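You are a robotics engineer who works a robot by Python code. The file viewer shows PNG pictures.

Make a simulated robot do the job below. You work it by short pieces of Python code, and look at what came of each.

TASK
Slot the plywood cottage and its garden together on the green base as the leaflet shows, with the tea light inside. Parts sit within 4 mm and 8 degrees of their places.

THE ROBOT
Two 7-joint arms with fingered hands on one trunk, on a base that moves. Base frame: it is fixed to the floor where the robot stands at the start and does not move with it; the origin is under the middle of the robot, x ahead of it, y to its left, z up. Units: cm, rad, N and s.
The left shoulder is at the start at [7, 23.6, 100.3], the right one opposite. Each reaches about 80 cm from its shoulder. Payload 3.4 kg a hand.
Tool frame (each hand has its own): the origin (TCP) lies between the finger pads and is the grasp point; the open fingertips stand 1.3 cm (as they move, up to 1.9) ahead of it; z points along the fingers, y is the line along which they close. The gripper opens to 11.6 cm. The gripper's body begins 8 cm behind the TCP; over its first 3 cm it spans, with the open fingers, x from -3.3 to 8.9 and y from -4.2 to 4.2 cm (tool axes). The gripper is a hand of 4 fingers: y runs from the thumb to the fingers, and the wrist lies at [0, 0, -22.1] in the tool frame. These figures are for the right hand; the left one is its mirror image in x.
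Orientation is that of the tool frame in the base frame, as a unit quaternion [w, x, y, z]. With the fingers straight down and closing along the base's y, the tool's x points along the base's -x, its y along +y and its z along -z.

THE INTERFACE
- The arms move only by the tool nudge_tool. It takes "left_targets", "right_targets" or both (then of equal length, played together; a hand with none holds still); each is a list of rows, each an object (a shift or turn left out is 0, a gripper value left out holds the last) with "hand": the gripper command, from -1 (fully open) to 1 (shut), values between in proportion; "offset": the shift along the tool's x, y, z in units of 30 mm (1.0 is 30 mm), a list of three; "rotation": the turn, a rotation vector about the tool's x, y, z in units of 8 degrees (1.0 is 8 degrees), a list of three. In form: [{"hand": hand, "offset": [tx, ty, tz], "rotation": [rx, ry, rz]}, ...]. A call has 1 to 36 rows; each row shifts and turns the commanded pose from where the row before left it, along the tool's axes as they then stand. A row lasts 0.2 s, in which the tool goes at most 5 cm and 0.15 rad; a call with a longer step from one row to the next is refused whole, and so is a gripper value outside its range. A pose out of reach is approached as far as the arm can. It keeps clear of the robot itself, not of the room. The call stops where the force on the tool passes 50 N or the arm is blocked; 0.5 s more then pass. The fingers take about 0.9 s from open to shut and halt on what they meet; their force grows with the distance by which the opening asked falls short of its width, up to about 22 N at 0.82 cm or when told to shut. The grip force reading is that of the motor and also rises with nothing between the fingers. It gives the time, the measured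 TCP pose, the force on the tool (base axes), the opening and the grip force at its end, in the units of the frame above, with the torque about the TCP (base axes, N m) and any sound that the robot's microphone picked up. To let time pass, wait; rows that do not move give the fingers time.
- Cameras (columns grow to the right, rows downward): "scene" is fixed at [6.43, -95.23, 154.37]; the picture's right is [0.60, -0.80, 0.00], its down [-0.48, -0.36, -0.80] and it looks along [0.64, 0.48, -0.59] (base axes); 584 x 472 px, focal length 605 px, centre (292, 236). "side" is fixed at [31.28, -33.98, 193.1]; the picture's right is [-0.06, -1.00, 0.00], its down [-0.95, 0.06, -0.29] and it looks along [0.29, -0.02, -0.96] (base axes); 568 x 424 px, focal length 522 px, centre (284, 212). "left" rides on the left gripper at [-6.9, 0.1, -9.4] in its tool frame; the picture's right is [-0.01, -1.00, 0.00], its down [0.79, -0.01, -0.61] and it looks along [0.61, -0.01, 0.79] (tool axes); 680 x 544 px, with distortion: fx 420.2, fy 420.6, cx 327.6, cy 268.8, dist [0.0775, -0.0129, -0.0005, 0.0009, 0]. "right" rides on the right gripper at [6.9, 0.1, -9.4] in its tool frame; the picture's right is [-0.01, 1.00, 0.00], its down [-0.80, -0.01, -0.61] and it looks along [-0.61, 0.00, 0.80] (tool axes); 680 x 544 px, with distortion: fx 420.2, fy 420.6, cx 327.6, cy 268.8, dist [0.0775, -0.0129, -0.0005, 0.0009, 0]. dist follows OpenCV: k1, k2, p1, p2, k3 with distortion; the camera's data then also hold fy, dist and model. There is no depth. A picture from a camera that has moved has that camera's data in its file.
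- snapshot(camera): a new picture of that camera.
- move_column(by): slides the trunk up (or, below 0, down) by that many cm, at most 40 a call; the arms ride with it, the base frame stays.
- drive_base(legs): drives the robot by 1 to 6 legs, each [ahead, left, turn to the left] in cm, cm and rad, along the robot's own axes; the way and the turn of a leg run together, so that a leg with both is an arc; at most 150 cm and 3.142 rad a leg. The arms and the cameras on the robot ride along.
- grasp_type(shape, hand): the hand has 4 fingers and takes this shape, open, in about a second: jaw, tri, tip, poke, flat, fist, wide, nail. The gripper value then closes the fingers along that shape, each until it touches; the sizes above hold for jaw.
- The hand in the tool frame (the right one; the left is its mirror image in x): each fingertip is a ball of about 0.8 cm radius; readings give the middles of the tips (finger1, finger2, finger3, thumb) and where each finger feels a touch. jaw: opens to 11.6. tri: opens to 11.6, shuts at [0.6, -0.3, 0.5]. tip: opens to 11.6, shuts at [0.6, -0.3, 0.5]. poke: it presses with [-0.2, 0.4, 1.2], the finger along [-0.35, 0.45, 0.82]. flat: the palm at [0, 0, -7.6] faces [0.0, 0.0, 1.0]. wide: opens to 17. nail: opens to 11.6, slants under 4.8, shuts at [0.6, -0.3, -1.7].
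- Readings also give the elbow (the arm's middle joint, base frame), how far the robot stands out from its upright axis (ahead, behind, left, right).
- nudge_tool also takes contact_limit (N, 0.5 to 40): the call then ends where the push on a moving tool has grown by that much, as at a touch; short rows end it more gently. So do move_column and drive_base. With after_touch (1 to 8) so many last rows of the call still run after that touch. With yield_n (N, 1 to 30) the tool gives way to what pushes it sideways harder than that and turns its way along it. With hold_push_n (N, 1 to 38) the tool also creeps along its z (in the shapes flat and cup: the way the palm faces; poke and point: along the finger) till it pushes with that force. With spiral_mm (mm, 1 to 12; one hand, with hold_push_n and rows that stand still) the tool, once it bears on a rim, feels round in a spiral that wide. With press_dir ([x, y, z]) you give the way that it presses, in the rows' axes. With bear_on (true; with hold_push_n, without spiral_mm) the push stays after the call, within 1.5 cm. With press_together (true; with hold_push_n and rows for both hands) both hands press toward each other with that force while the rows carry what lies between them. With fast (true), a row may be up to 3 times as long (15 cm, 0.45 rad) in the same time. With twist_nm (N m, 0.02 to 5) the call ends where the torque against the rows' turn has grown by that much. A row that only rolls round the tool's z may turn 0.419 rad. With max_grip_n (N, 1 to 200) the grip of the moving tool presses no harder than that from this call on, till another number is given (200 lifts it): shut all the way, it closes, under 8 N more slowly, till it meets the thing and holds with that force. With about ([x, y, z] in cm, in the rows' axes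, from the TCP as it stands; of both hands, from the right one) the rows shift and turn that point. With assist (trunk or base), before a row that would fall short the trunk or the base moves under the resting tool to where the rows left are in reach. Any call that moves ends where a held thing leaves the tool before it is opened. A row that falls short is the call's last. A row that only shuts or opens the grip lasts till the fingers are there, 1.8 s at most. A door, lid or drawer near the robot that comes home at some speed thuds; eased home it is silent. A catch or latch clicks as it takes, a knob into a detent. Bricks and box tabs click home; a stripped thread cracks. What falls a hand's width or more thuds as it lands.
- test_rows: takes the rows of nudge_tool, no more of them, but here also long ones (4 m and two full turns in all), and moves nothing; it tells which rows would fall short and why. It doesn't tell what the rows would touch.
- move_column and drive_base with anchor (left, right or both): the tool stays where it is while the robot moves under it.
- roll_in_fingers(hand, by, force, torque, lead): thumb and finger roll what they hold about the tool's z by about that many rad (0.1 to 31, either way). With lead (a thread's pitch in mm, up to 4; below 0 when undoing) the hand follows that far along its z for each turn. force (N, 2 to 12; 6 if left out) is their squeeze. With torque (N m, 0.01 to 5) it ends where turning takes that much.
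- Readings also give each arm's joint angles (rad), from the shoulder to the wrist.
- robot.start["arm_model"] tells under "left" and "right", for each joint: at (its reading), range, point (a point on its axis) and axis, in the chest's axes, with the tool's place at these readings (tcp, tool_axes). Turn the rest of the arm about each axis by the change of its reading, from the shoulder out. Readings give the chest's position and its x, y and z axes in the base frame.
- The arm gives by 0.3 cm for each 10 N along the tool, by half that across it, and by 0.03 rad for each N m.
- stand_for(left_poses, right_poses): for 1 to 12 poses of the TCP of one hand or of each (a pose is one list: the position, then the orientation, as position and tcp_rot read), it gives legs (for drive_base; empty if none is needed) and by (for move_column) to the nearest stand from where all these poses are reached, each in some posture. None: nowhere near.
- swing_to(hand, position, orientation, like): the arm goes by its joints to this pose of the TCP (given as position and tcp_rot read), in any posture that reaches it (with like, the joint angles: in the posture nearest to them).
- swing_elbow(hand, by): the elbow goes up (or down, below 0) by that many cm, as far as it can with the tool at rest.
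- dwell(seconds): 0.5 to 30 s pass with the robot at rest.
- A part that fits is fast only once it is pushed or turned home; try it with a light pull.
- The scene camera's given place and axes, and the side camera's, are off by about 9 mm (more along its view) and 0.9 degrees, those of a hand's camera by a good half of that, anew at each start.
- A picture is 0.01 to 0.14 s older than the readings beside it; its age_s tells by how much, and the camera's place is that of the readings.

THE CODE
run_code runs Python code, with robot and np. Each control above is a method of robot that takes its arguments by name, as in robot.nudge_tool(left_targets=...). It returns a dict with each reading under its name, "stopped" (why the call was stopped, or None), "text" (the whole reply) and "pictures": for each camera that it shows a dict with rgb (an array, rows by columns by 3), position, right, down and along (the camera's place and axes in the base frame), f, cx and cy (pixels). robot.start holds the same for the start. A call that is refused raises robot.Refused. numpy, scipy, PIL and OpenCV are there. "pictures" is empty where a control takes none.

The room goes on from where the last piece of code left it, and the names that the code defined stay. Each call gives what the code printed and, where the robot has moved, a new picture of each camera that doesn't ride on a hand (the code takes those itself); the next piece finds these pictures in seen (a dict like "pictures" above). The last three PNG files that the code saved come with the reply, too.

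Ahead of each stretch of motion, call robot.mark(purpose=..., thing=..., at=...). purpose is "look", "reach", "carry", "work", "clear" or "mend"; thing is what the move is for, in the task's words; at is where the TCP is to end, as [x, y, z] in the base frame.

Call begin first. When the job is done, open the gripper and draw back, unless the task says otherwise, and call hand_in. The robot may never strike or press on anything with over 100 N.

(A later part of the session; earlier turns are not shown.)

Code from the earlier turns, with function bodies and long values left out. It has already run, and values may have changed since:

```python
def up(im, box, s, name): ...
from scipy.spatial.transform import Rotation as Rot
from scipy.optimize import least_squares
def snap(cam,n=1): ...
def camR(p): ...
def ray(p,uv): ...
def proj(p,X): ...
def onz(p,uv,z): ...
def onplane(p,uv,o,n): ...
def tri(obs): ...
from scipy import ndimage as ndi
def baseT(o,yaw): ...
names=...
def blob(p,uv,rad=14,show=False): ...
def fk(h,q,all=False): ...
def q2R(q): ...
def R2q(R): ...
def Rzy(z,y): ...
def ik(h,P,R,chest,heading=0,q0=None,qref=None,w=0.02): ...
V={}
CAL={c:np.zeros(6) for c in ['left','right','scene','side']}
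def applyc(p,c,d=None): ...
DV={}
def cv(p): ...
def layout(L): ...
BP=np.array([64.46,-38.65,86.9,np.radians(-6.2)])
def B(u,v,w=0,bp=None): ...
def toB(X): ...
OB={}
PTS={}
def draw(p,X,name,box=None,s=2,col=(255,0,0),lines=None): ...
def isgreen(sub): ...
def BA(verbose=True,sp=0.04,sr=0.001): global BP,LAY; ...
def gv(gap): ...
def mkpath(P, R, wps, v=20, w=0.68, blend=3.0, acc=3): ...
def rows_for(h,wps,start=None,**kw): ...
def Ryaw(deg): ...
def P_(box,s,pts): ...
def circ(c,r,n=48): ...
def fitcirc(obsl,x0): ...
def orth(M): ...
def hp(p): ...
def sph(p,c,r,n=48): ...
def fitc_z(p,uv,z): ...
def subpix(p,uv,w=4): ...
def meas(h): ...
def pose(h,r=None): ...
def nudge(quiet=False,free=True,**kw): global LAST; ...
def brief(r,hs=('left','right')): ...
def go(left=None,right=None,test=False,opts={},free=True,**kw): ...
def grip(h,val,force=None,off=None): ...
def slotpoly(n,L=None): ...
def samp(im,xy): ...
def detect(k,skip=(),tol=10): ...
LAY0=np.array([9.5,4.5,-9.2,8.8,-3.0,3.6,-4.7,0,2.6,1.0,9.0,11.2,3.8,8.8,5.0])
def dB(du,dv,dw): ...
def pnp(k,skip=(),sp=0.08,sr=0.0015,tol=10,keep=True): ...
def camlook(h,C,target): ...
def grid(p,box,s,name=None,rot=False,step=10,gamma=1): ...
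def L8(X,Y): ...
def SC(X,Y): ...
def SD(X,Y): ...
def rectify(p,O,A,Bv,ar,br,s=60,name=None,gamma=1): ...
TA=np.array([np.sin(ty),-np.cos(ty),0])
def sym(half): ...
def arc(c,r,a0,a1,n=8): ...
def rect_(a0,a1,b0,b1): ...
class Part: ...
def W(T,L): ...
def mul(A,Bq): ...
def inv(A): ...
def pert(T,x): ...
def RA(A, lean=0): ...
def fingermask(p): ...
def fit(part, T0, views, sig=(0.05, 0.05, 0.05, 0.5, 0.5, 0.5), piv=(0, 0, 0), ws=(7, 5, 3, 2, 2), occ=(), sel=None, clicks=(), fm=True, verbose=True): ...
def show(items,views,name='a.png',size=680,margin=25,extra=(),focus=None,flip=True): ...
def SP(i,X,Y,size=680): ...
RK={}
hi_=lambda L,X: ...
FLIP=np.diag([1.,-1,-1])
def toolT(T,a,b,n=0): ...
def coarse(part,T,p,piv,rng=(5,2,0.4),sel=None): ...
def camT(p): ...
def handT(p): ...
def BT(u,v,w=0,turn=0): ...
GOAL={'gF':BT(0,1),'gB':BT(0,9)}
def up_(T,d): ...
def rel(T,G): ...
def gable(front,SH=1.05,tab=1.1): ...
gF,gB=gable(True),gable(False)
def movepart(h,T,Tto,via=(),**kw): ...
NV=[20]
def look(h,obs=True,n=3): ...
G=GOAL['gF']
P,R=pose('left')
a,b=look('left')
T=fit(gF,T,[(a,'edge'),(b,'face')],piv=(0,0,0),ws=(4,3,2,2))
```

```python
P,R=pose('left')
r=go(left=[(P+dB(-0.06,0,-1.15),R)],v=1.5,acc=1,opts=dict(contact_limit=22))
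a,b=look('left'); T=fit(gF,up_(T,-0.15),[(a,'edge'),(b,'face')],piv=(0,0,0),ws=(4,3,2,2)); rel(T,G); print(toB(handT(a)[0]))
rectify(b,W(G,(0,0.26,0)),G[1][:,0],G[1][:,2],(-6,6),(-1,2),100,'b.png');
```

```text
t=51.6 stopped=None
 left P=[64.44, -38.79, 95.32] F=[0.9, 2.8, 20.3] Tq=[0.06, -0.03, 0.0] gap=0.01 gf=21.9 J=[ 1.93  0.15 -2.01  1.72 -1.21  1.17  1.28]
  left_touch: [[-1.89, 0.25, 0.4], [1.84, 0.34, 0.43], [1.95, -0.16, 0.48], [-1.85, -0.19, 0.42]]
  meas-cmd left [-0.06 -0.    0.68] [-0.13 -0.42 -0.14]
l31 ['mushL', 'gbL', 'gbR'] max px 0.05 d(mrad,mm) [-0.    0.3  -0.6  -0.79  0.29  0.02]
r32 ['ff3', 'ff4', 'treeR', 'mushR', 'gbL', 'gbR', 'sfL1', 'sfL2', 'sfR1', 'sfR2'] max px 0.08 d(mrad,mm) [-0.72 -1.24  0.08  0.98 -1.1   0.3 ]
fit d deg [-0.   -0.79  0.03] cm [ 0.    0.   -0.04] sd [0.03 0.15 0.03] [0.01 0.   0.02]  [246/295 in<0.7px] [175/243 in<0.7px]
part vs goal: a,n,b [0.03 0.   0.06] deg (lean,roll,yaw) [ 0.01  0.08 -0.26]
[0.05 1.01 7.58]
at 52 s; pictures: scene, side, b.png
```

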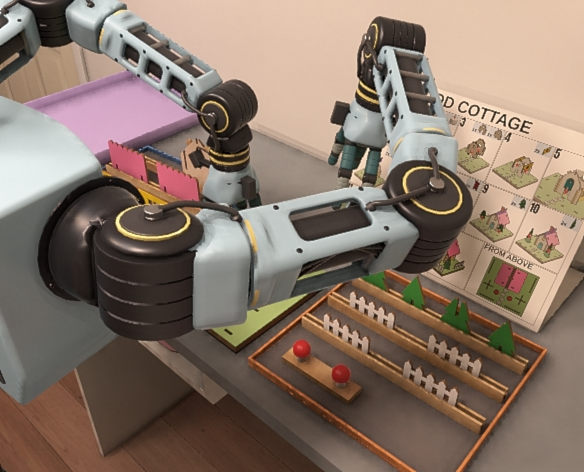

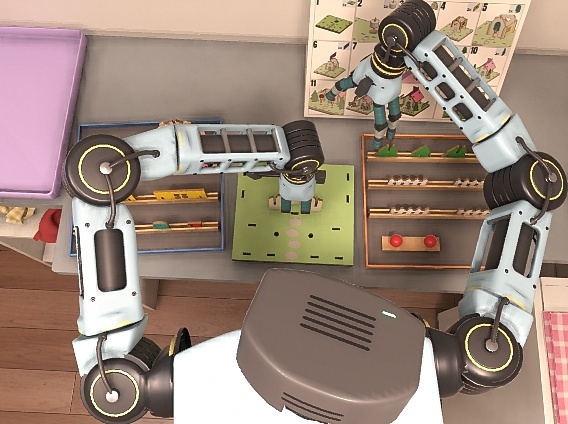

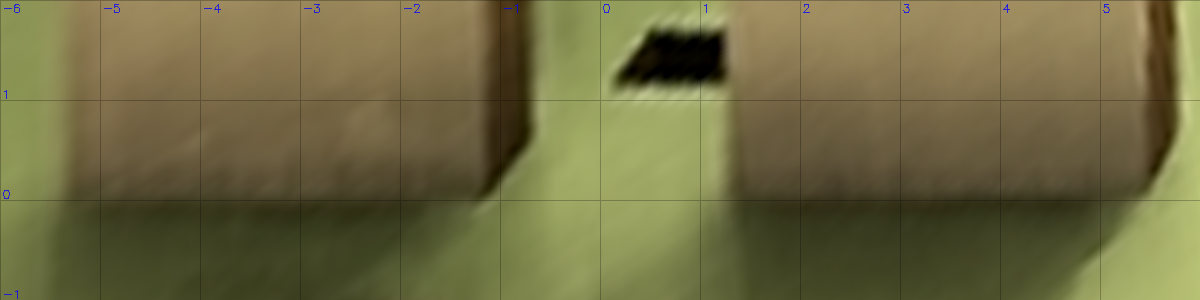

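```python
def release(h,gap,unload,thing,n=3):
    P,R=pose(h); robot.mark(purpose="clear",thing=thing,at=list(P-R[:,2]*6))
    return nudge(quiet=True,**{h+'_targets':[{'offset':[0,0,-unload/3]},{'offset':[0,0,0],'hand':gv(gap)}]+[{'offset':[0,0,0]}]*(n-1)})
release('left',3.0,0.6,'front gable wall')
P,R=pose('left'); Pg,_=toolT(RK['gB'],0,7.7); Rg=Ryaw(179.2)
robot.mark(purpose="reach",thing="back gable wall",at=list(Pg))
r=go(left=[(P+[0,0,8],R),(Pg+[0,0,8],Rg),(Pg+[0,0,2],Rg)],v=18,blend=1.5)
V['lg']=snap('left',3); a=cv('lg')
T=coarse(gB,RK['gB'],a,(0,0,7),rng=(3,1,0.4)); T=fit(gB,T,[(a,'edge')],piv=(0,0,7),sig=(0.05,0.003,0.05,0.05,0.5,0.05),ws=(3,2,2))
print('grasp in tool',mul(inv(handT(a)),(W(T,(0,0,7.7)),T[1]))[0],np.degrees(Rot.from_matrix(handT(a)[1].T@T[1]@FLIP).as_rotvec()))
show([(gB,T)],[a],size=600,margin=30)
```

```text
t=57.5 stopped=None
 left P=[81.13, -15.45, 97.13] F=[-0.5, -0.7, -0.5] Tq=[-0.02, -0.01, 0.0] gap=3.09 gf=0.0 J=[ 1.89  0.58 -2.1   1.33 -1.22  1.3   0.62]
  meas-cmd left [ 0.12 -0.25 -0.14] [-0.09  0.01  0.2 ]
coarse [1.4  0.5  0.25]
fit d deg [-0.53  0.02 -0.55] cm [ 0.11 -0.05  0.03] sd [0.04 0.16 0.04] [0.02 0.   0.03]  [207/284 in<0.7px]
grasp in tool [-0.18 -0.01  1.88] [ 2.21 -0.25  0.17]
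at 58 s; pictures: scene, side, a.png
```

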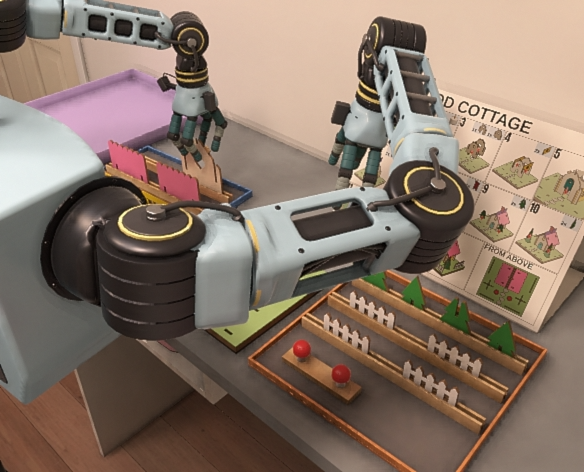

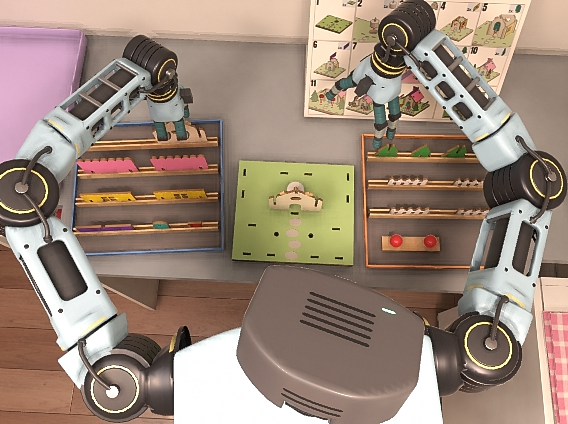

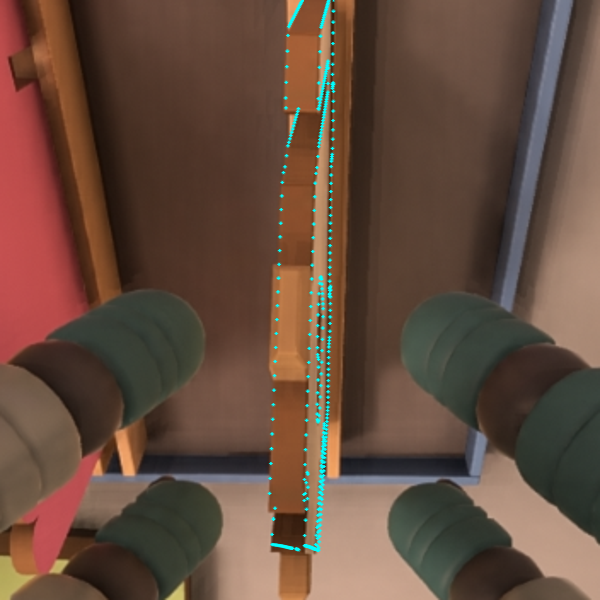

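```python
def tool_to(h,view,target,via=(),**kw):  # move so that the true tool (as seen in view) comes to target
    return movepart(h,handT(view),target,via,**kw)
tgt=toolT(T,0,7.7)
r=tool_to('left',a,tgt,v=2.5,acc=1,opts=dict(contact_limit=4))
assert not r['stopped']
r=grip('left',1.0,22)
V['lg']=snap('left',3); a=cv('lg')
INH=inv((np.array([0,0,7.7]),FLIP)); T=coarse(gB,mul(handT(a),INH),a,(0,0,7),rng=(3,1,0.3)); T=fit(gB,T,[(a,'edge')],piv=(0,0,7),sig=(0.05,0.003,0.05,0.05,0.5,0.05),ws=(3,2,2))
def inh(a,T):
    I=mul(inv(handT(a)),T); print('in hand',I[0],np.degrees(Rot.from_matrix(I[1]@FLIP).as_rotvec())); return I
INH=inh(a,T); G=GOAL['gB']
Pt,Rt=mul(up_(G,2.2),inv(INH)); P,R=pose('left')
robot.mark(purpose="carry",thing="back gable wall",at=list(Pt-[0,0,2.2]))
r=go(left=[(P+R[:,2]*-5,R),(np.r_[80,-29,100.5],Rt),(Pt+[0,0,3],Rt),(Pt,Rt)],v=16,blend=1.5)
a,b=look('left'); T=coarse(gB,mul(handT(a),INH),a,(0,0,7),rng=(3,1,0.3))
T=fit(gB,T,[(a,'edge'),(b,'face')],piv=(0,0,7),ws=(5,3,2,2)); rel(T,G); INH=inh(a,T)
show([(gB,T)],[a,b],margin=20,size=560)
```

```text
t=58.9 stopped=None
 left P=[80.89, -14.96, 95.35] F=[0.3, 0.9, 0.2] Tq=[-0.04, -0.02, 0.0] gap=3.09 gf=0.1 J=[ 1.87  0.61 -2.12  1.39 -1.28  1.23  0.66]
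  meas-cmd left [-0.14  0.1  -0.06] [ 0.04 -0.05  0.29]
t=60.8 stopped=None
 left P=[80.87, -14.98, 95.32] F=[-0.6, -0.5, 0.6] Tq=[0.04, 0.0, -0.03] gap=0.28 gf=21.9 J=[ 1.87  0.61 -2.12  1.39 -1.28  1.23  0.65]
  left_mean force: [0.0, -0.02, 0.01]
  left_touch: [[-1.92, 0.05, 0.36], [1.91, 0.08, 0.42], [1.9, -0.37, 0.33], [-1.9, -0.42, 0.45]]
  right_mean force: [-0.11, -0.06, 0.13]
  meas-cmd left [-0.13  0.06 -0.08] [-0.01  0.03  0.15]
  tips [[-1.98, 0.55, 0.41], [2.03, 0.59, 0.49], [1.89, -0.85, 0.33], [-1.88, -0.82, 0.35]]
coarse [-1.4   0.    0.18]
fit d deg [0.42 0.02 0.13] cm [0.05 0.03 0.02] sd [0.11 0.17 0.16] [0.03 0.01 0.05]  [98/128 in<0.7px]
in hand [ 0.05 -0.08  7.69] [-0.98 -0.02 -0.13]
t=64.1 stopped=None
 left P=[72.09, -39.84, 97.8] F=[0.1, -0.1, 0.4] Tq=[-0.01, 0.0, 0.0] gap=0.3 gf=22.2 J=[ 1.9   0.09 -1.98  1.42 -1.19  1.25  1.1 ]
  left_touch: [[-1.9, 0.11, 0.37], [1.86, 0.09, 0.44], [1.91, -0.43, 0.3], [-1.96, -0.42, 0.38]]
  meas-cmd left [-0.07 -0.29  0.03] [-0.14 -0.19  0.09]
l33 no features
r34 ['ff3', 'ff4', 'treeR', 'mushR', 'sfL2', 'sfR1', 'sfR2'] max px 0.07 d(mrad,mm) [-1.43  0.16  0.39 -0.35 -0.82  0.2 ]
coarse [1.8  0.5  0.05]
fit d deg [-0.58 -0.   -0.28] cm [ 0.38 -0.05  0.19] sd [0.02 0.15 0.02] [0.01 0.   0.01]  [262/312 in<0.7px] [190/238 in<0.7px]
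part vs goal: a,n,b [0.67 0.12 2.44] deg (lean,roll,yaw) [ 1.45 -0.14  0.31]
in hand [ 0.43 -0.24  7.5 ] [ 0.25 -0.02 -0.35]
at 64 s; pictures: scene, side, a.png
```

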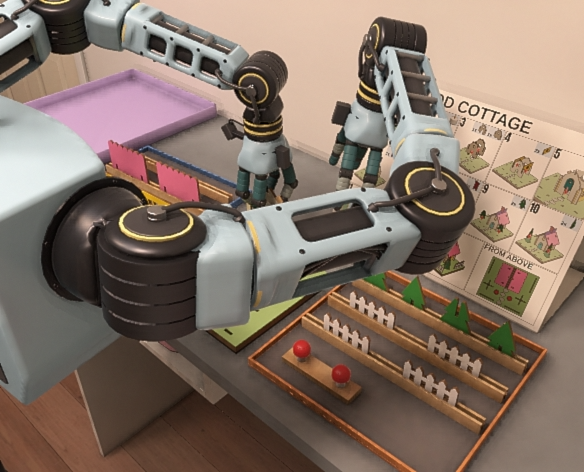

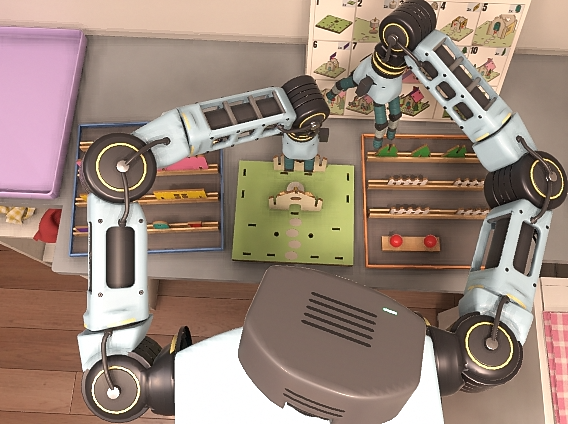

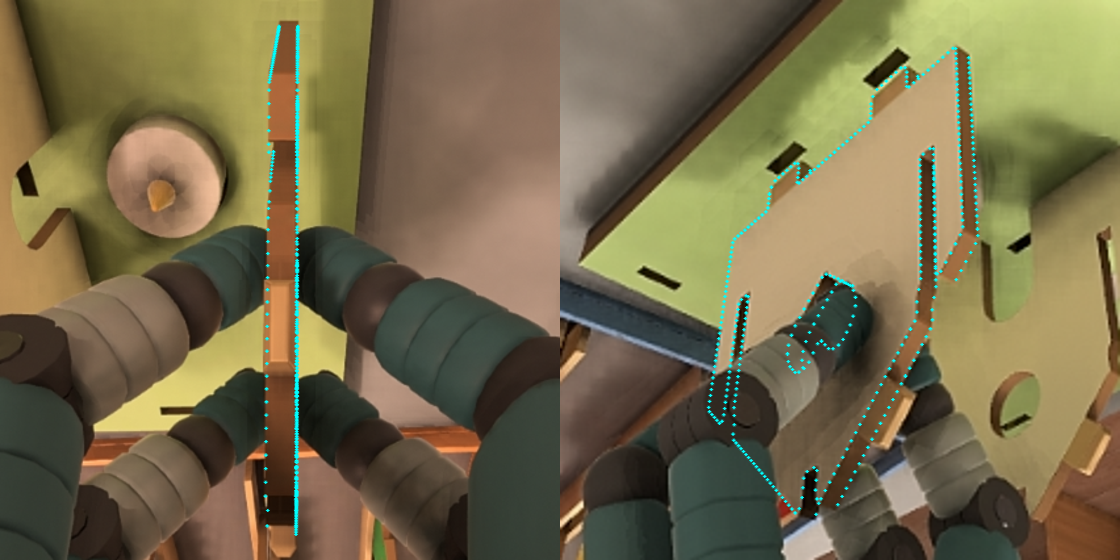

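```python
for k,uvs in[('r12',[(394,40),(181,265),(357,347)]),('l3',[(214,191),(521,191),(254,401),(459,402)])]:
    print(k,toB(onz(cv(k),subpix(V[k],uvs,3),BP[2]))[:,:2].tolist())
def mkbase(hw=12.5,v0=-10.6,v1=11.2):
    polys=[np.array([(-hw,v0),(hw,v0),(hw,v1),(-hw,v1)])]
    for n,c in zip(names,layout(LAY0)):
        if n.startswith('mush'): polys.append(np.array(arc(c,0.5,360,0,17)[:-1]))
        elif n=='tea': continue
        else:
            a_,b_=(0.265,0.84) if n.startswith('sf') else (0.84,0.265); polys.append(rect_(c[0]-a_,c[0]+a_,c[1]-b_,c[1]+b_))
    return polys
```

```text
r12 [[12.756606282037119, 11.869021996018999], [-12.45472860816374, 11.507763835620146], [-12.540926019266623, -10.52394933745368]]
l3 [[-12.520070082908344, -10.511369804606863], [-12.51759036570969, 11.464410385047945], [12.525614859473308, -9.857063575133708], [12.502560114101295, 11.974192539336771]]
at 64 s; pictures: none, as the robot has not moved
```

```python
pts=[];nrs=[];tgs=[];kind=[]
for i,pl in enumerate(mkbase(12.5,-10.5,11.5)):
    for q0,q1 in zip(pl,np.roll(pl,-1,0)):
        L=np.linalg.norm(q1-q0); n=max(int(L/(0.4 if i==0 else 0.2)),1); t=(q1-q0)/L
        for f in (np.arange(n)+.5)/n: pts.append(q0+(q1-q0)*f); tgs.append(t); nrs.append((t[1],-t[0])); kind.append(i)
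BE=tuple(np.array(x) for x in(pts,tgs,nrs,kind))
PLACED={}
def pnp2(k,occ=(),sp=0.08,sr=0.0015,ws=(7,4,2.5,2),verbose=True):
    p0=V[k]; im=np.sqrt(p0['rgb'].astype(np.float32)/255)*255; raw=p0['rgb'].astype(float)
    gm=((raw[...,1]>raw[...,2]*1.45)&(raw[...,1]>raw[...,0]*(0.89 if p0['cam']=='left' else 0.98))&(raw[...,1]>45)).astype(np.float32)
    fmk=ndi.binary_dilation(fingermask(p0)&(raw[...,1]>25),iterations=2).astype(np.float32)
    pt,tg,nr,kd=BE; X=B(pt[:,0],pt[:,1],0*pt[:,0]); Nw=dB(nr[:,0],nr[:,1],0*nr[:,0]); Tw=dB(tg[:,0],tg[:,1],0*nr[:,0]); d=np.zeros(6); p=applyc(p0,CAL[p0['cam']],d)
    vis=((X-p['position'])@p['along']>5)&(np.abs((X-p['position'])@p['right'])<0.85*((X-p['position'])@p['along']))&(np.abs((X-p['position'])@p['down'])<0.7*((X-p['position'])@p['along']))
    for op,oT in list(occ)+list(PLACED.values()):
        for o in(0,0.25,-0.25): vis&=~op.blocked((X+o*Nw+[0,0,0.02]-oT[0])@oT[1],oT[1].T@(p['position']-oT[0]))
    X,Nw,Tw,kd=X[vis],Nw[vis],Tw[vis],kd[vis]
    for w in ws:
        p=applyc(p0,CAL[p0['cam']],d); q=proj(p,X); t=proj(p,X+0.05*Tw)-q; t/=np.linalg.norm(t,axis=1)[:,None]; n=np.c_[t[:,1],-t[:,0]]; n*=np.sign(((proj(p,X+0.05*Nw)-q)*n).sum(1))[:,None]
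        s=np.arange(-w-1.5,w+1.51,0.5); pr=samp(im,q[:,None]+s[None,:,None]*n[:,None]); df=pr[:,:-2]-pr[:,2:]; gr=np.linalg.norm(df,axis=-1)*(df[...,1]>0); sm=s[1:-1]
        gi=samp(gm,q[:,None]+(sm-2.5)[None,:,None]*n[:,None]); pk=np.zeros_like(gr,bool); pk[:,1:-1]=(gr[:,1:-1]>=gr[:,2:])&(gr[:,1:-1]>=gr[:,:-2])
        sc=gr*pk*(gi>0.5)*np.exp(-0.5*(sm/w)**2); j=sc.argmax(1).clip(1,len(sm)-2); i=np.arange(len(j)); a_,b_,c_=gr[i,j-1],gr[i,j],gr[i,j+1]
        e=sm[j]+0.5*np.clip((a_-c_)/(2*(a_-2*b_+c_)-1e-9),-1,1); g=(sc[i,j]>8)&(samp(fmk,q[None])[0]<0.5)&(q[:,0]>w+3)&(q[:,0]<677-w)&(q[:,1]>w+3)&(q[:,1]<541-w)
        m=(q+e[:,None]*n)[g]; nd=g.sum()
        def f(d): return np.r_[((proj(applyc(p0,CAL[p0['cam']],d),X[g])-m)*n[g]).sum(1)/0.6,d[:3]/sr,d[3:]/sp]
        def loss(z):
            r=np.zeros((3,len(z))); c=(w/2.5)**2; k=np.arange(len(z))<nd; t=1+z/c
            r[0]=np.where(k,c*np.log(t),z); r[1]=np.where(k,1/t,1); r[2]=np.where(k,-1/(c*t*t),0); return r
        s_=least_squares(f,d,loss=loss,x_scale=[1e-3]*3+[0.05]*3); d=s_.x
    DV[k]=d
    if verbose: print(k,'edges %d/%d'%((np.abs(s_.fun[:nd])*0.6<0.6).sum(),nd),'d(mrad,mm)',d*[1000,1000,1000,10,10,10])
    return cv(k)
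PLACED['gF']=(gF,up_(GOAL['gF'],0.06))
print(DV['r34']*[1000,1000,1000,10,10,10],DV['l31']*[1000,1000,1000,10,10,10]); d=DV['l31'].copy(); pnp2('l31'); DV['l31']=d
OB.pop('r34',None)
a=pnp2('l33',[(gB,T)]); b=pnp2('r34',[(gB,T)])
T=fit(gB,T,[(a,'edge'),(b,'face')],piv=(0,0,7),ws=(5,3,2,2)); rel(T,G); INH=inh(a,T)
show([(gB,T),PLACED['gF']],[a,b],margin=60,size=680,extra=[B(np.array([-12.5,12.5,12.5,-12.5,-12.5]),np.array([-10.5,-10.5,11.5,11.5,-10.5]),np.zeros(5))[i:i+2].T.dot([np.linspace(1,0,30),np.linspace(0,1,30)]).T for i in(1,2)]+[slotpoly(n) for n in('gbL','gbR','door','sfR2')])
```

```text
[-1.43  0.16  0.39 -0.35 -0.82  0.2 ] [-0.    0.3  -0.6  -0.79  0.29  0.02]
l31 edges 128/144 d(mrad,mm) [ 1.05  0.07 -0.48 -0.83  0.14 -0.01]
l33 edges 62/67 d(mrad,mm) [-0.16  0.79 -0.91 -0.66 -0.1   0.29]
r34 edges 354/354 d(mrad,mm) [-1.27  0.41  0.24 -0.43 -0.72 -0.05]
fit d deg [-0.02 -0.1  -0.06] cm [-0.09 -0.08 -0.1 ] sd [0.02 0.15 0.02] [0.01 0.   0.02]  [305/315 in<0.7px] [183/239 in<0.7px]
part vs goal: a,n,b [0.59 0.04 2.34] deg (lean,roll,yaw) [ 1.43 -0.24  0.25]
in hand [ 0.33 -0.24  7.63] [ 0.27  0.06 -0.33]
at 64 s; pictures: a.png
```

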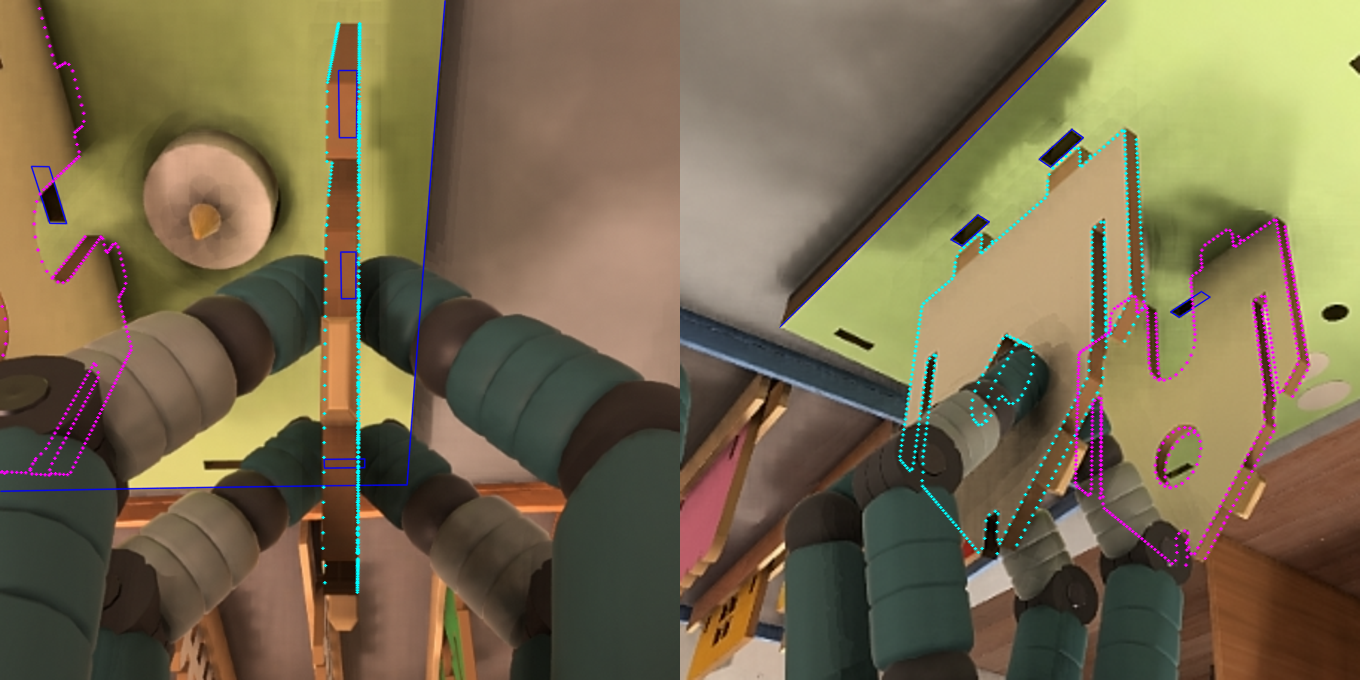

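```python
def see(h,part,INH,G,piv,ws=(4,3,2,2),obs=True,modes=('edge','face'),crs=False,sel=None,n=3,sig=(0.05,0.05,0.05,0.5,0.5,0.5)):
    vs=[]; ks=[]
    for c in [h]+([{'left':'right','right':'left'}[h]] if obs else []):
        NV[0]+=1; k=c[0]+str(NV[0]); V[k]=snap(c,n); ks.append(k)
    T=mul(handT(cv(ks[0])),INH); vs=[pnp2(k,[(part,T)]) for k in ks]; T=mul(handT(vs[0]),INH)
    if crs: T=coarse(part,T,vs[0],piv,rng=(3,1,0.3))
    above=lambda L,X:(X[:,2]>BP[2]+0.1)&(sel(L,X) if sel else True)
    T=fit(part,T,list(zip(vs,modes)),piv=piv,ws=ws,occ=list(PLACED.values()),sel=above,sig=sig); D=rel(T,G); I=inh(vs[0],T)
    return T,I,vs,D
r=movepart('left',T,up_(G,1.4),v=3,acc=2)
T,INH,vs,D=see('left',gB,INH,G,(0,0,7))
if np.abs(D[0][:2]).max()<0.3:
    r=movepart('left',T,up_(G,-0.4),via=[up_(G,1.25)],v=1.5,acc=1,blend=0.1,opts=dict(contact_limit=9))
    T,INH,vs,D=see('left',gB,INH,G,(0,0,7))
show([(gB,T)],vs,margin=20,size=500)
```

```text
t=65.8 stopped=None
 left P=[72.33, -39.04, 96.94] F=[-0.7, -0.6, 0.1] Tq=[0.02, -0.03, 0.0] gap=0.3 gf=22.5 J=[ 1.88  0.1  -1.99  1.4  -1.18  1.26  1.06]
  left_touch: [[-1.89, 0.14, 0.43], [1.86, 0.04, 0.33], [1.86, -0.41, 0.27], [-1.92, -0.35, 0.33]]
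  meas-cmd left [-0.01  0.01  0.13] [-0.11  0.3  -0.03]
l35 edges 43/54 d(mrad,mm) [ 0.24  0.3  -0.73 -1.14  0.29 -0.81]
r36 edges 338/339 d(mrad,mm) [-1.03  0.59  0.28 -0.48 -0.75 -0.27]
fit d deg [ 0.05 -0.08 -0.01] cm [-0.02  0.   -0.02] sd [0.03 0.17 0.03] [0.01 0.   0.02]  [287/315 in<0.7px] [187/236 in<0.7px]
part vs goal: a,n,b [-0.22 -0.06  1.41] deg (lean,roll,yaw) [-0.36 -0.08 -0.11]
in hand [ 0.32 -0.25  7.65] [ 0.32  0.14 -0.32]
t=68.1 stopped=stopped in row 7 (left hand): the force on the tool changed by as much as was asked; the commanded pose now lies on the row's line, as far along as the tool got
 left P=[72.27, -39.19, 95.58] F=[0.3, -0.3, 1.7] Tq=[-0.02, 0.0, 0.03] gap=0.32 gf=21.9 J=[ 1.86  0.08 -2.    1.4  -1.2   1.24  1.07]
  left_touch: [[-1.9, 0.06, 0.43], [1.82, 0.07, 0.41], [1.97, -0.45, 0.32], [-1.83, -0.39, 0.5]]
  stopped in row 7 (left hand): the force on the tool changed by as much as was asked; the commanded pose now lies on the row's line, as far along as the tool got
  meas-cmd left [-0.06  0.06  0.5 ] [ 0.17  0.14 -0.17]
STOPPED stopped in row 7 (left hand): the force on the tool changed by as much as was asked; the commanded pose now lies on the row's line, as far along as the tool got
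l37 edges 47/51 d(mrad,mm) [ 0.24  0.33  0.02 -1.08  0.2  -0.58]
r38 edges 325/327 d(mrad,mm) [-1.27  0.57  0.27 -0.1  -0.82 -0.38]
fit d deg [ 0.28 -0.27  0.08] cm [-0.03 -0.    0.08] sd [0.03 0.16 0.03] [0.01 0.   0.02]  [239/280 in<0.7px] [141/183 in<0.7px]
part vs goal: a,n,b [-0.04 -0.02  0.06] deg (lean,roll,yaw) [ 0.29 -0.01 -0.01]
in hand [ 0.32 -0.28  7.56] [ 0.6   0.41 -0.4 ]
at 68 s; pictures: scene, side, a.png
```

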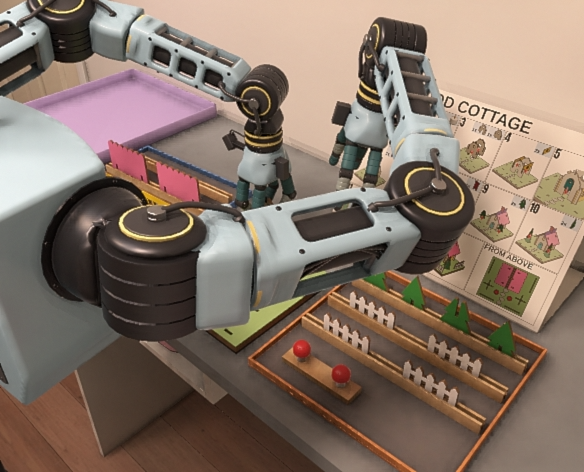

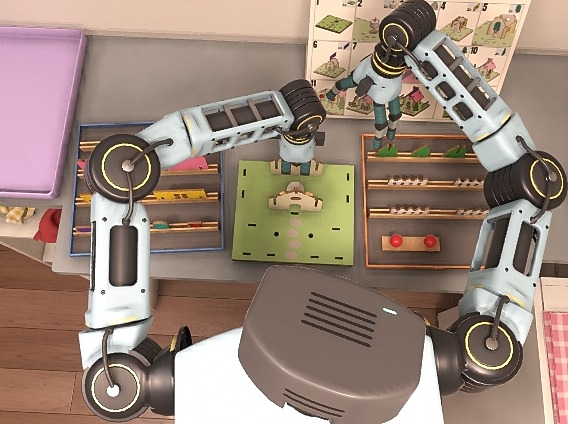

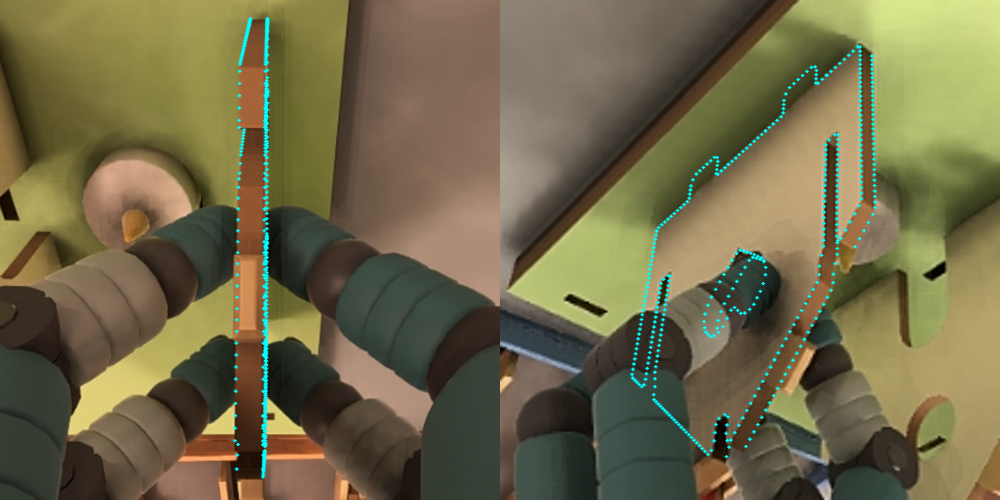

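```python
PLACED['gB']=(gB,up_(GOAL['gB'],0.06))
def mkwall(H=5.75,S=2.75):
    o=sym([(0,0),(3.62,0),(3.74,0.25),(3.74,S),(4.26,S),(4.26,0.25),(4.38,0),(5.25,0),(5.25,H),(0,H)])
    return Part([o]+[rect_(x0,x0+1.2,y0,y0+1.2) for x0 in(-1.35,0.15) for y0 in(H-2.5,H-4.0)],t=0.48)
wall=mkwall()
for n in('w1','w2'):
    T0=((PTS[n+'_TL']+PTS[n+'_TR'])/2*[1,1,0]+[0.24,0,86.5],RA(TA))
    RK[n]=fit(wall,T0,[(cv('l8'),'face'),(cv('scene1'),'face'),(cv('side'),'face')],piv=(0,0,4.5),ws=(3,2,1.5,1.5),sel=lambda L,X:X[:,2]>88.9,fm=False,sig=(0.02,0.005,0.01,0.3,0.3,0.3))
    print(n,W(RK[n],(0,0,5.4)))
release('left',3.0,0.0,'back gable wall')
P,R=pose('left'); Pg,_=toolT(RK['w2'],0,5.4); Rg=Ryaw(179)
robot.mark(purpose="reach",thing="side wall",at=list(Pg))
r=go(left=[(P+[0,0,7],R),(Pg+[0,-5,10.5],Rg),(Pg+[0,0,8],Rg),(Pg+[0,0,2.2],Rg)],v=18,blend=1.5)
def rackfit(h,part,T0,piv,gpt,rng=(4,1,0.4),name='a.png'):
    V['g']=snap(h,3); a=cv('g'); sel=lambda L,X:X[:,2]>88.7
    T=coarse(part,T0,a,piv,rng=rng,sel=sel); T=fit(part,T,[(a,'edge')],piv=piv,sig=(0.05,0.002,0.02,0.03,0.5,0.03),ws=(3,2,2),sel=sel)
    print('grasp in tool',mul(inv(handT(a)),(W(T,gpt),T[1]))[0],np.degrees(Rot.from_matrix(handT(a)[1].T@T[1]@FLIP).as_rotvec()))
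    if name: show([(part,T)],[a],size=560,margin=30,name=name)
    return T,a
T,a=rackfit('left',wall,RK['w2'],(0,0,5.4),(0,0,5.4))
```

```text
fit d deg [ 1.04  0.04 -0.07] cm [-0.08 -0.06  0.05] sd [0.54 0.23 0.19] [0.02 0.03 0.05]  [129/164 in<0.7px] [103/164 in<0.7px] [95/150 in<0.7px]
w1 [68.66  0.05 91.95]
fit d deg [1.21 0.04 0.19] cm [-0.   -0.11  0.11] sd [0.56 0.23 0.19] [0.02 0.03 0.05]  [119/164 in<0.7px] [119/164 in<0.7px] [46/86 in<0.7px]
w2 [ 68.36 -15.03  92.  ]
t=73.7 stopped=None
 left P=[68.45, -14.83, 93.93] F=[-0.5, 0.4, 0.2] Tq=[-0.01, 0.0, 0.01] gap=2.98 gf=0.1 J=[ 1.99  0.91 -2.18  1.98 -1.44  1.22  0.95]
  meas-cmd left [ 0.09  0.12 -0.18] [-0.1  -0.16  0.17]
coarse [-0.    0.   -0.02]
fit d deg [-0.34 -0.   -0.17] cm [0.09 0.   0.02] sd [0.1  0.11 0.04] [0.02 0.   0.03]  [164/244 in<0.7px]
grasp in tool [0.13 0.1  2.1 ] [ 0.77 -0.15  0.14]
at 74 s; pictures: scene, side, a.png
```

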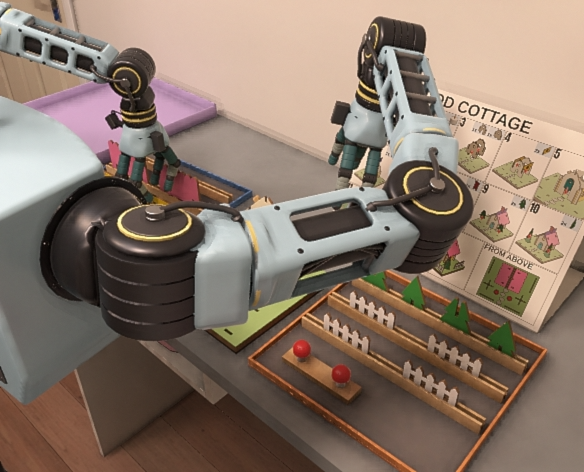

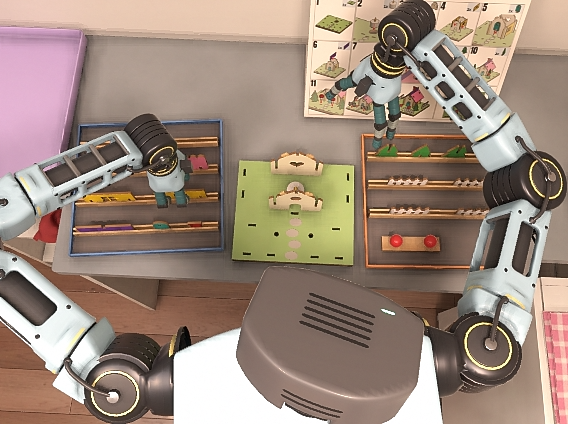

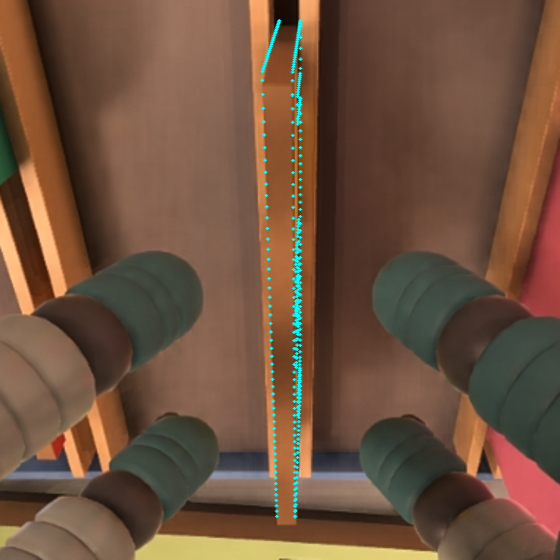

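```python
_vis=Part.visible
def visible(s,T,cam,faceonly=False):
    out=_vis(s,T,cam,faceonly)
    if faceonly: return out
    O,R=T; c=R.T@(cam-O); L=[];N=[];U=[]
    for p in s.polys:
        for q0,q1,q2 in zip(np.roll(p,1,0),p,np.roll(p,-1,0)):
            t0=(q1-q0)/np.linalg.norm(q1-q0); t1=(q2-q1)/np.linalg.norm(q2-q1)
            if t0@t1>0.85: continue
            n0=np.array([t0[1],-t0[0]]); n1=np.array([t1[1],-t1[0]]); d=c[[0,2]]-q1
            if max(d@n0,d@n1)<=0: continue
            u=s.use[np.argsort(np.linalg.norm(s.pts-q1,axis=1))[:2]].all()
            for f in np.linspace(-0.3,0.3,7): L.append((q1[0],f*s.t,q1[1])); N.append((n0[0]+n1[0],0,n0[1]+n1[1])); U.append(u)
    if not L: return out
    L=np.array(L); N=np.array(N); N/=np.linalg.norm(N,axis=1)[:,None]; v=~s.blocked(L+0.03*N,c)
    ex=(L[v],np.tile([0,1.,0],(v.sum(),1)),np.zeros(v.sum(),bool),np.array(U)[v],N[v])
    return [np.concatenate([x,y]) for x,y in zip(out,ex)]
Part.visible=visible
sel=lambda L,X:X[:,2]>88.7
T=fit(wall,T,[(a,'edge')],piv=(0,0,5.4),sig=(0.05,0.002,0.02,0.3,0.5,0.05),ws=(7,5,3,2),sel=sel)
print('grasp in tool',mul(inv(handT(a)),(W(T,(0,0,5.4)),T[1]))[0])
show([(wall,T)],[a],size=560,margin=30)
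```

```text
fit d deg [-1.37  0.07 -0.22] cm [0.17 0.05 0.05] sd [0.09 0.11 0.04] [0.01 0.   0.02]  [187/266 in<0.7px]
grasp in tool [0.3  0.06 2.04]
at 74 s; pictures: a.png
```

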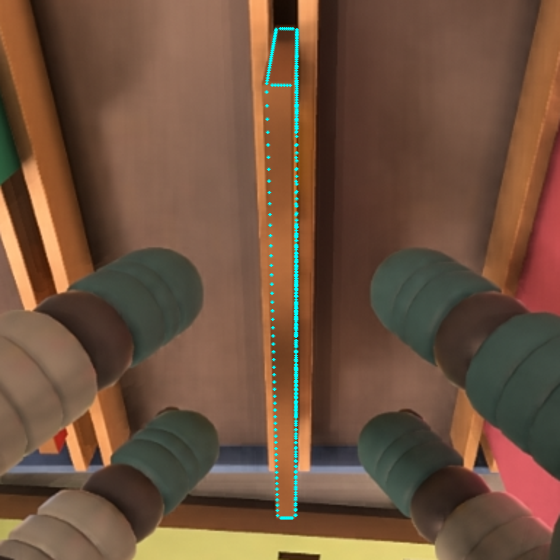

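```python
def pick(h,part,T,a,gb,piv,force=22,ga=0):
    Tg=(W(T,(ga,0,gb)),RA(T[1][:,0],0.5*np.degrees(np.arcsin(T[1][2,1])))@FLIP)
    r=tool_to(h,a,Tg,v=2.5,acc=1,opts=dict(contact_limit=4)); assert not r['stopped']
    r=grip(h,1.0,force); assert r[h+'_gripper_force']>0.5*force
    return inv((np.array([ga,0,gb]),FLIP))
INH=pick('left',wall,T,a,5.4,(0,0,5.4))
GOAL['wL']=BT(-4.2,5,0.25,-90); GOAL['wR']=BT(4.2,5,0.25,-90); G=GOAL['wL']
Pt,Rt=mul(up_(G,8.6),inv(INH)); P,R=pose('left'); print(np.round(Rt,2))
Lw=[(P+[0,0,4],R),(P+[0,-1,11],R),(Pt+[0,5,1.5],Rt),(Pt,Rt)]
go(left=Lw,test=True)
robot.mark(purpose="carry",thing="side wall",at=list(Pt-[0,0,8.6]))
r=go(left=Lw,v=18,blend=2)
T,INH,vs,D=see('left',wall,INH,G,(0,0,4.9),ws=(6,4,3,2,2),crs=True)
show([(wall,T),PLACED['gB'],PLACED['gF']],vs,margin=30,size=680)
```

```text
t=75.2 stopped=None
 left P=[68.36, -15.18, 91.95] F=[0.8, 0.5, 0.2] Tq=[0.03, 0.05, -0.03] gap=2.98 gf=0.1 J=[ 1.94  0.89 -2.2   1.97 -1.48  1.18  0.96]
  meas-cmd left [-0.01  0.14 -0.11] [-0.28 -0.28 -0.01]
t=77.1 stopped=None
 left P=[68.36, -15.22, 91.91] F=[0.1, 0.4, 0.7] Tq=[-0.01, 0.01, -0.03] gap=0.24 gf=22.1 J=[ 1.94  0.89 -2.2   1.97 -1.48  1.18  0.96]
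  left_mean force: [-0.2, 0.14, 0.25]
  left_touch: [[-1.91, 0.23, 0.46], [1.78, 0.2, 0.43], [1.83, -0.33, 0.41], [-1.95, -0.32, 0.38]]
  right_mean force: [-0.2, 0.03, 0.14]
  meas-cmd left [-0.02  0.07 -0.13] [-0.18 -0.18 -0.1 ]
  tips [[-1.93, 0.7, 0.43], [1.93, 0.63, 0.42], [1.9, -0.82, 0.42], [-1.94, -0.8, 0.38]]
[[-0.99  0.11  0.  ]
 [ 0.11  0.99  0.  ]
 [ 0.    0.   -1.  ]]
19 every row is in reach
left fingertips at the last pose, as now bent (base frame): [[70.7, -34.5, 101.7], [67.0, -34.2, 101.7], [66.8, -35.6, 101.7], [70.6, -36.0, 101.7]]
t=82.2 stopped=None
 left P=[68.6, -35.04, 102.12] F=[0.3, 0.1, -0.3] Tq=[0.01, -0.01, 0.02] gap=0.23 gf=21.9 J=[ 1.92  0.32 -1.83  1.68 -1.25  1.4  -0.4 ]
  left_touch: [[-1.82, 0.24, 0.45], [1.85, 0.22, 0.34], [1.88, -0.39, 0.39], [-1.9, -0.25, 0.39]]
  meas-cmd left [-0.19 -0.02 -0.02] [ 0.07  0.11 -0.01]
l39 edges 182/186 d(mrad,mm) [-0.48 -0.52  0.37  0.48 -0.91  0.65]
r40 edges 324/326 d(mrad,mm) [-1.03  0.27  0.2  -0.47 -0.87 -0.13]
coarse [0.6 1.  0.1]
fit d deg [-0.25  0.09 -0.23] cm [-0.02  0.    0.19] sd [0.05 0.06 0.03] [0.   0.   0.01]  [243/348 in<0.7px] [142/258 in<0.7px]
part vs goal: a,n,b [0.07 0.23 8.85] deg (lean,roll,yaw) [0.34 0.01 0.77]
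in hand [-0.03 -0.13  5.21] [ 0.35 -0.09 -0.78]
at 82 s; pictures: scene, side, a.png
```

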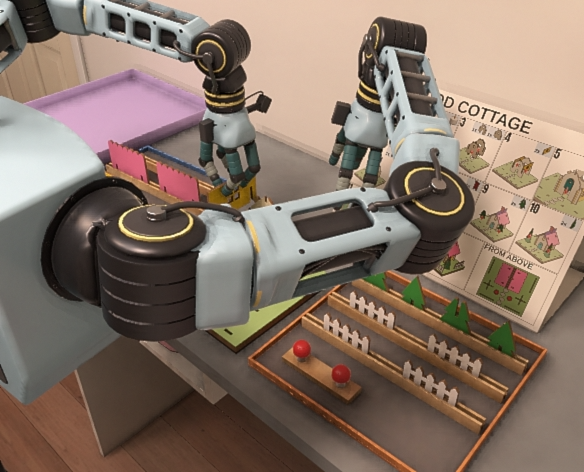

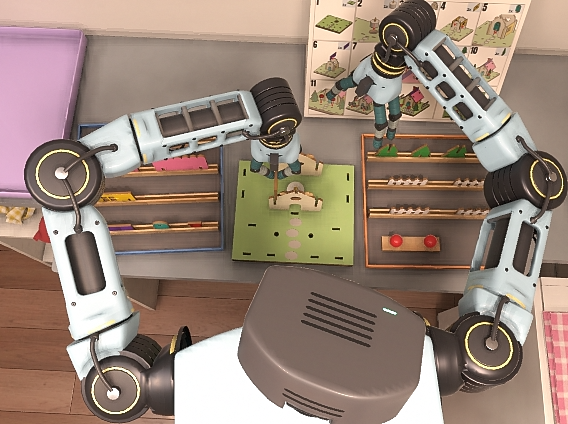

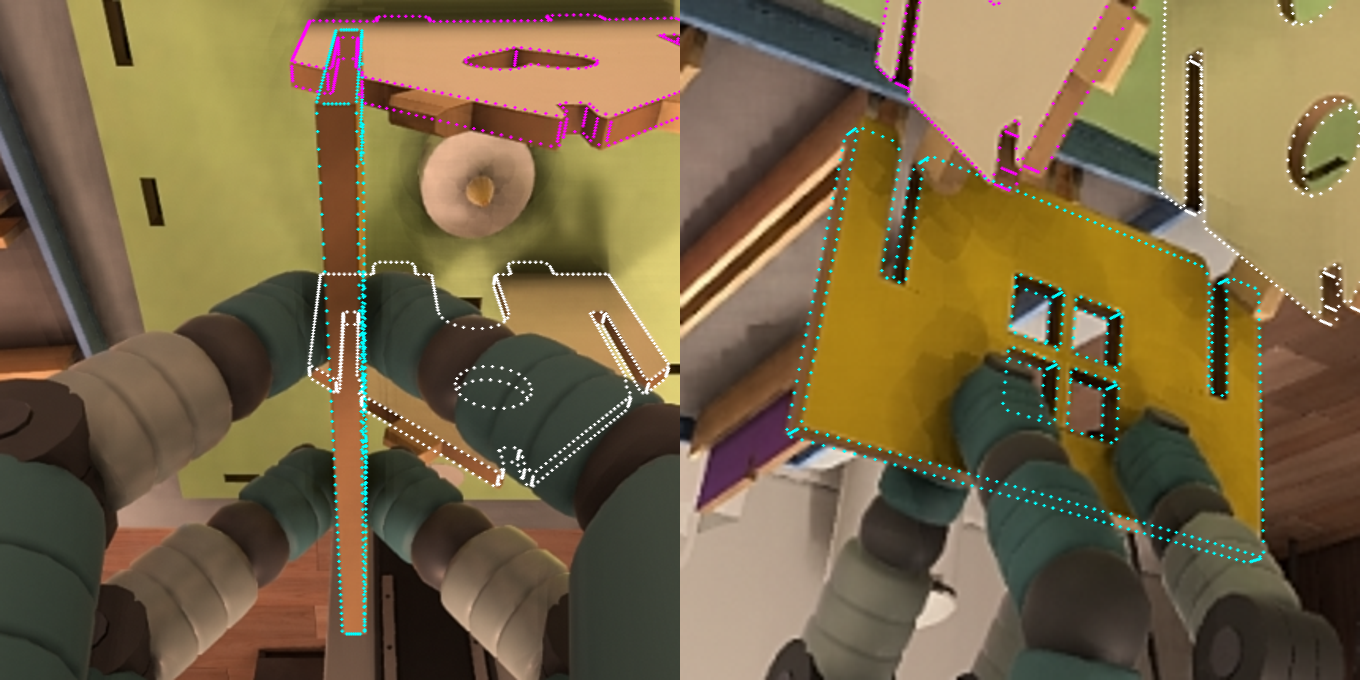

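```python
wall=mkwall(6.0,3.0); RK['w1']=(W(RK['w1'],(0.25,0,-0.1)),RK['w1'][1])
GOAL['wL']=BT(-4.2,5,0.03,-90); GOAL['wR']=BT(4.2,5,0.03,-90); G=GOAL['wL']
T=fit(wall,up_(T,-0.27),list(zip(vs,('edge','face'))),piv=(0,0,5),ws=(3,2,2),occ=list(PLACED.values())); rel(T,G); INH=inh(vs[0],T)
for n in('gF','gB'):
    pt,Tp=PLACED[n]; Tn=fit(pt,Tp,[(vs[0],'edge'),(vs[1],'face')],piv=(0,0,0),sig=(0.03,0.003,0.005,0.04,0.02,0.02),ws=(3,2,2),occ=[(wall,T)]+[v for k,v in PLACED.items() if k!=n],sel=lambda L,X:L[:,2]>0.3); rel(Tn,GOAL[n]); PLACED[n]=(pt,Tn)
r=movepart('left',T,up_(G,7.6),v=3,acc=2)
T,INH,vs,D=see('left',wall,INH,G,(0,0,5))
show([(wall,T),PLACED['gB'],PLACED['gF']],vs,margin=30,size=600)
```

```text
fit d deg [-0.01  0.09 -0.01] cm [-0.01  0.    0.03] sd [0.04 0.05 0.03] [0.   0.   0.01]  [254/356 in<0.7px] [159/260 in<0.7px]
part vs goal: a,n,b [0.05 0.23 8.83] deg (lean,roll,yaw) [0.33 0.09 0.76]
in hand [-0.04 -0.13  5.45] [ 0.34 -0.18 -0.77]
fit d deg [ 0.16  0.04 -0.09] cm [ 0.02  0.02 -0.02] sd [0.09 0.08 0.07] [0.01 0.01 0.01]  [182/205 in<0.7px] [216/254 in<0.7px]
part vs goal: a,n,b [0.02 0.02 0.04] deg (lean,roll,yaw) [ 0.16  0.04 -0.09]
fit d deg [0.14 0.25 0.01] cm [-0.07 -0.01 -0.02] sd [0.04 0.05 0.03] [0.01 0.01 0.01]  [266/296 in<0.7px] [193/209 in<0.7px]
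part vs goal: a,n,b [-0.07 -0.01  0.04] deg (lean,roll,yaw) [0.14 0.25 0.01]
t=83.3 stopped=None
 left P=[68.93, -34.81, 100.95] F=[-0.1, 0.3, -0.4] Tq=[0.02, 0.01, 0.01] gap=0.23 gf=22.1 J=[ 1.9   0.33 -1.85  1.68 -1.27  1.38 -0.41]
  left_touch: [[-1.9, 0.22, 0.4], [1.77, 0.22, 0.44], [1.89, -0.33, 0.41], [-1.89, -0.35, 0.49]]
  meas-cmd left [0.01 0.02 0.04] [-0.33  0.16  0.29]
l41 edges 155/162 d(mrad,mm) [-0.14 -0.82 -0.62  1.07 -0.56  0.04]
r42 edges 324/326 d(mrad,mm) [-1.06  0.4   0.26 -0.51 -0.78 -0.18]
fit d deg [ 0.03  0.03 -0.02] cm [-0. -0. -0.] sd [0.05 0.07 0.03] [0.   0.   0.01]  [229/358 in<0.7px] [134/220 in<0.7px]
part vs goal: a,n,b [-0.12 -0.05  7.6 ] deg (lean,roll,yaw) [0.36 0.   0.21]
in hand [-0.04 -0.13  5.45] [ 0.36 -0.21 -0.74]
at 83 s; pictures: scene, side, a.png
```

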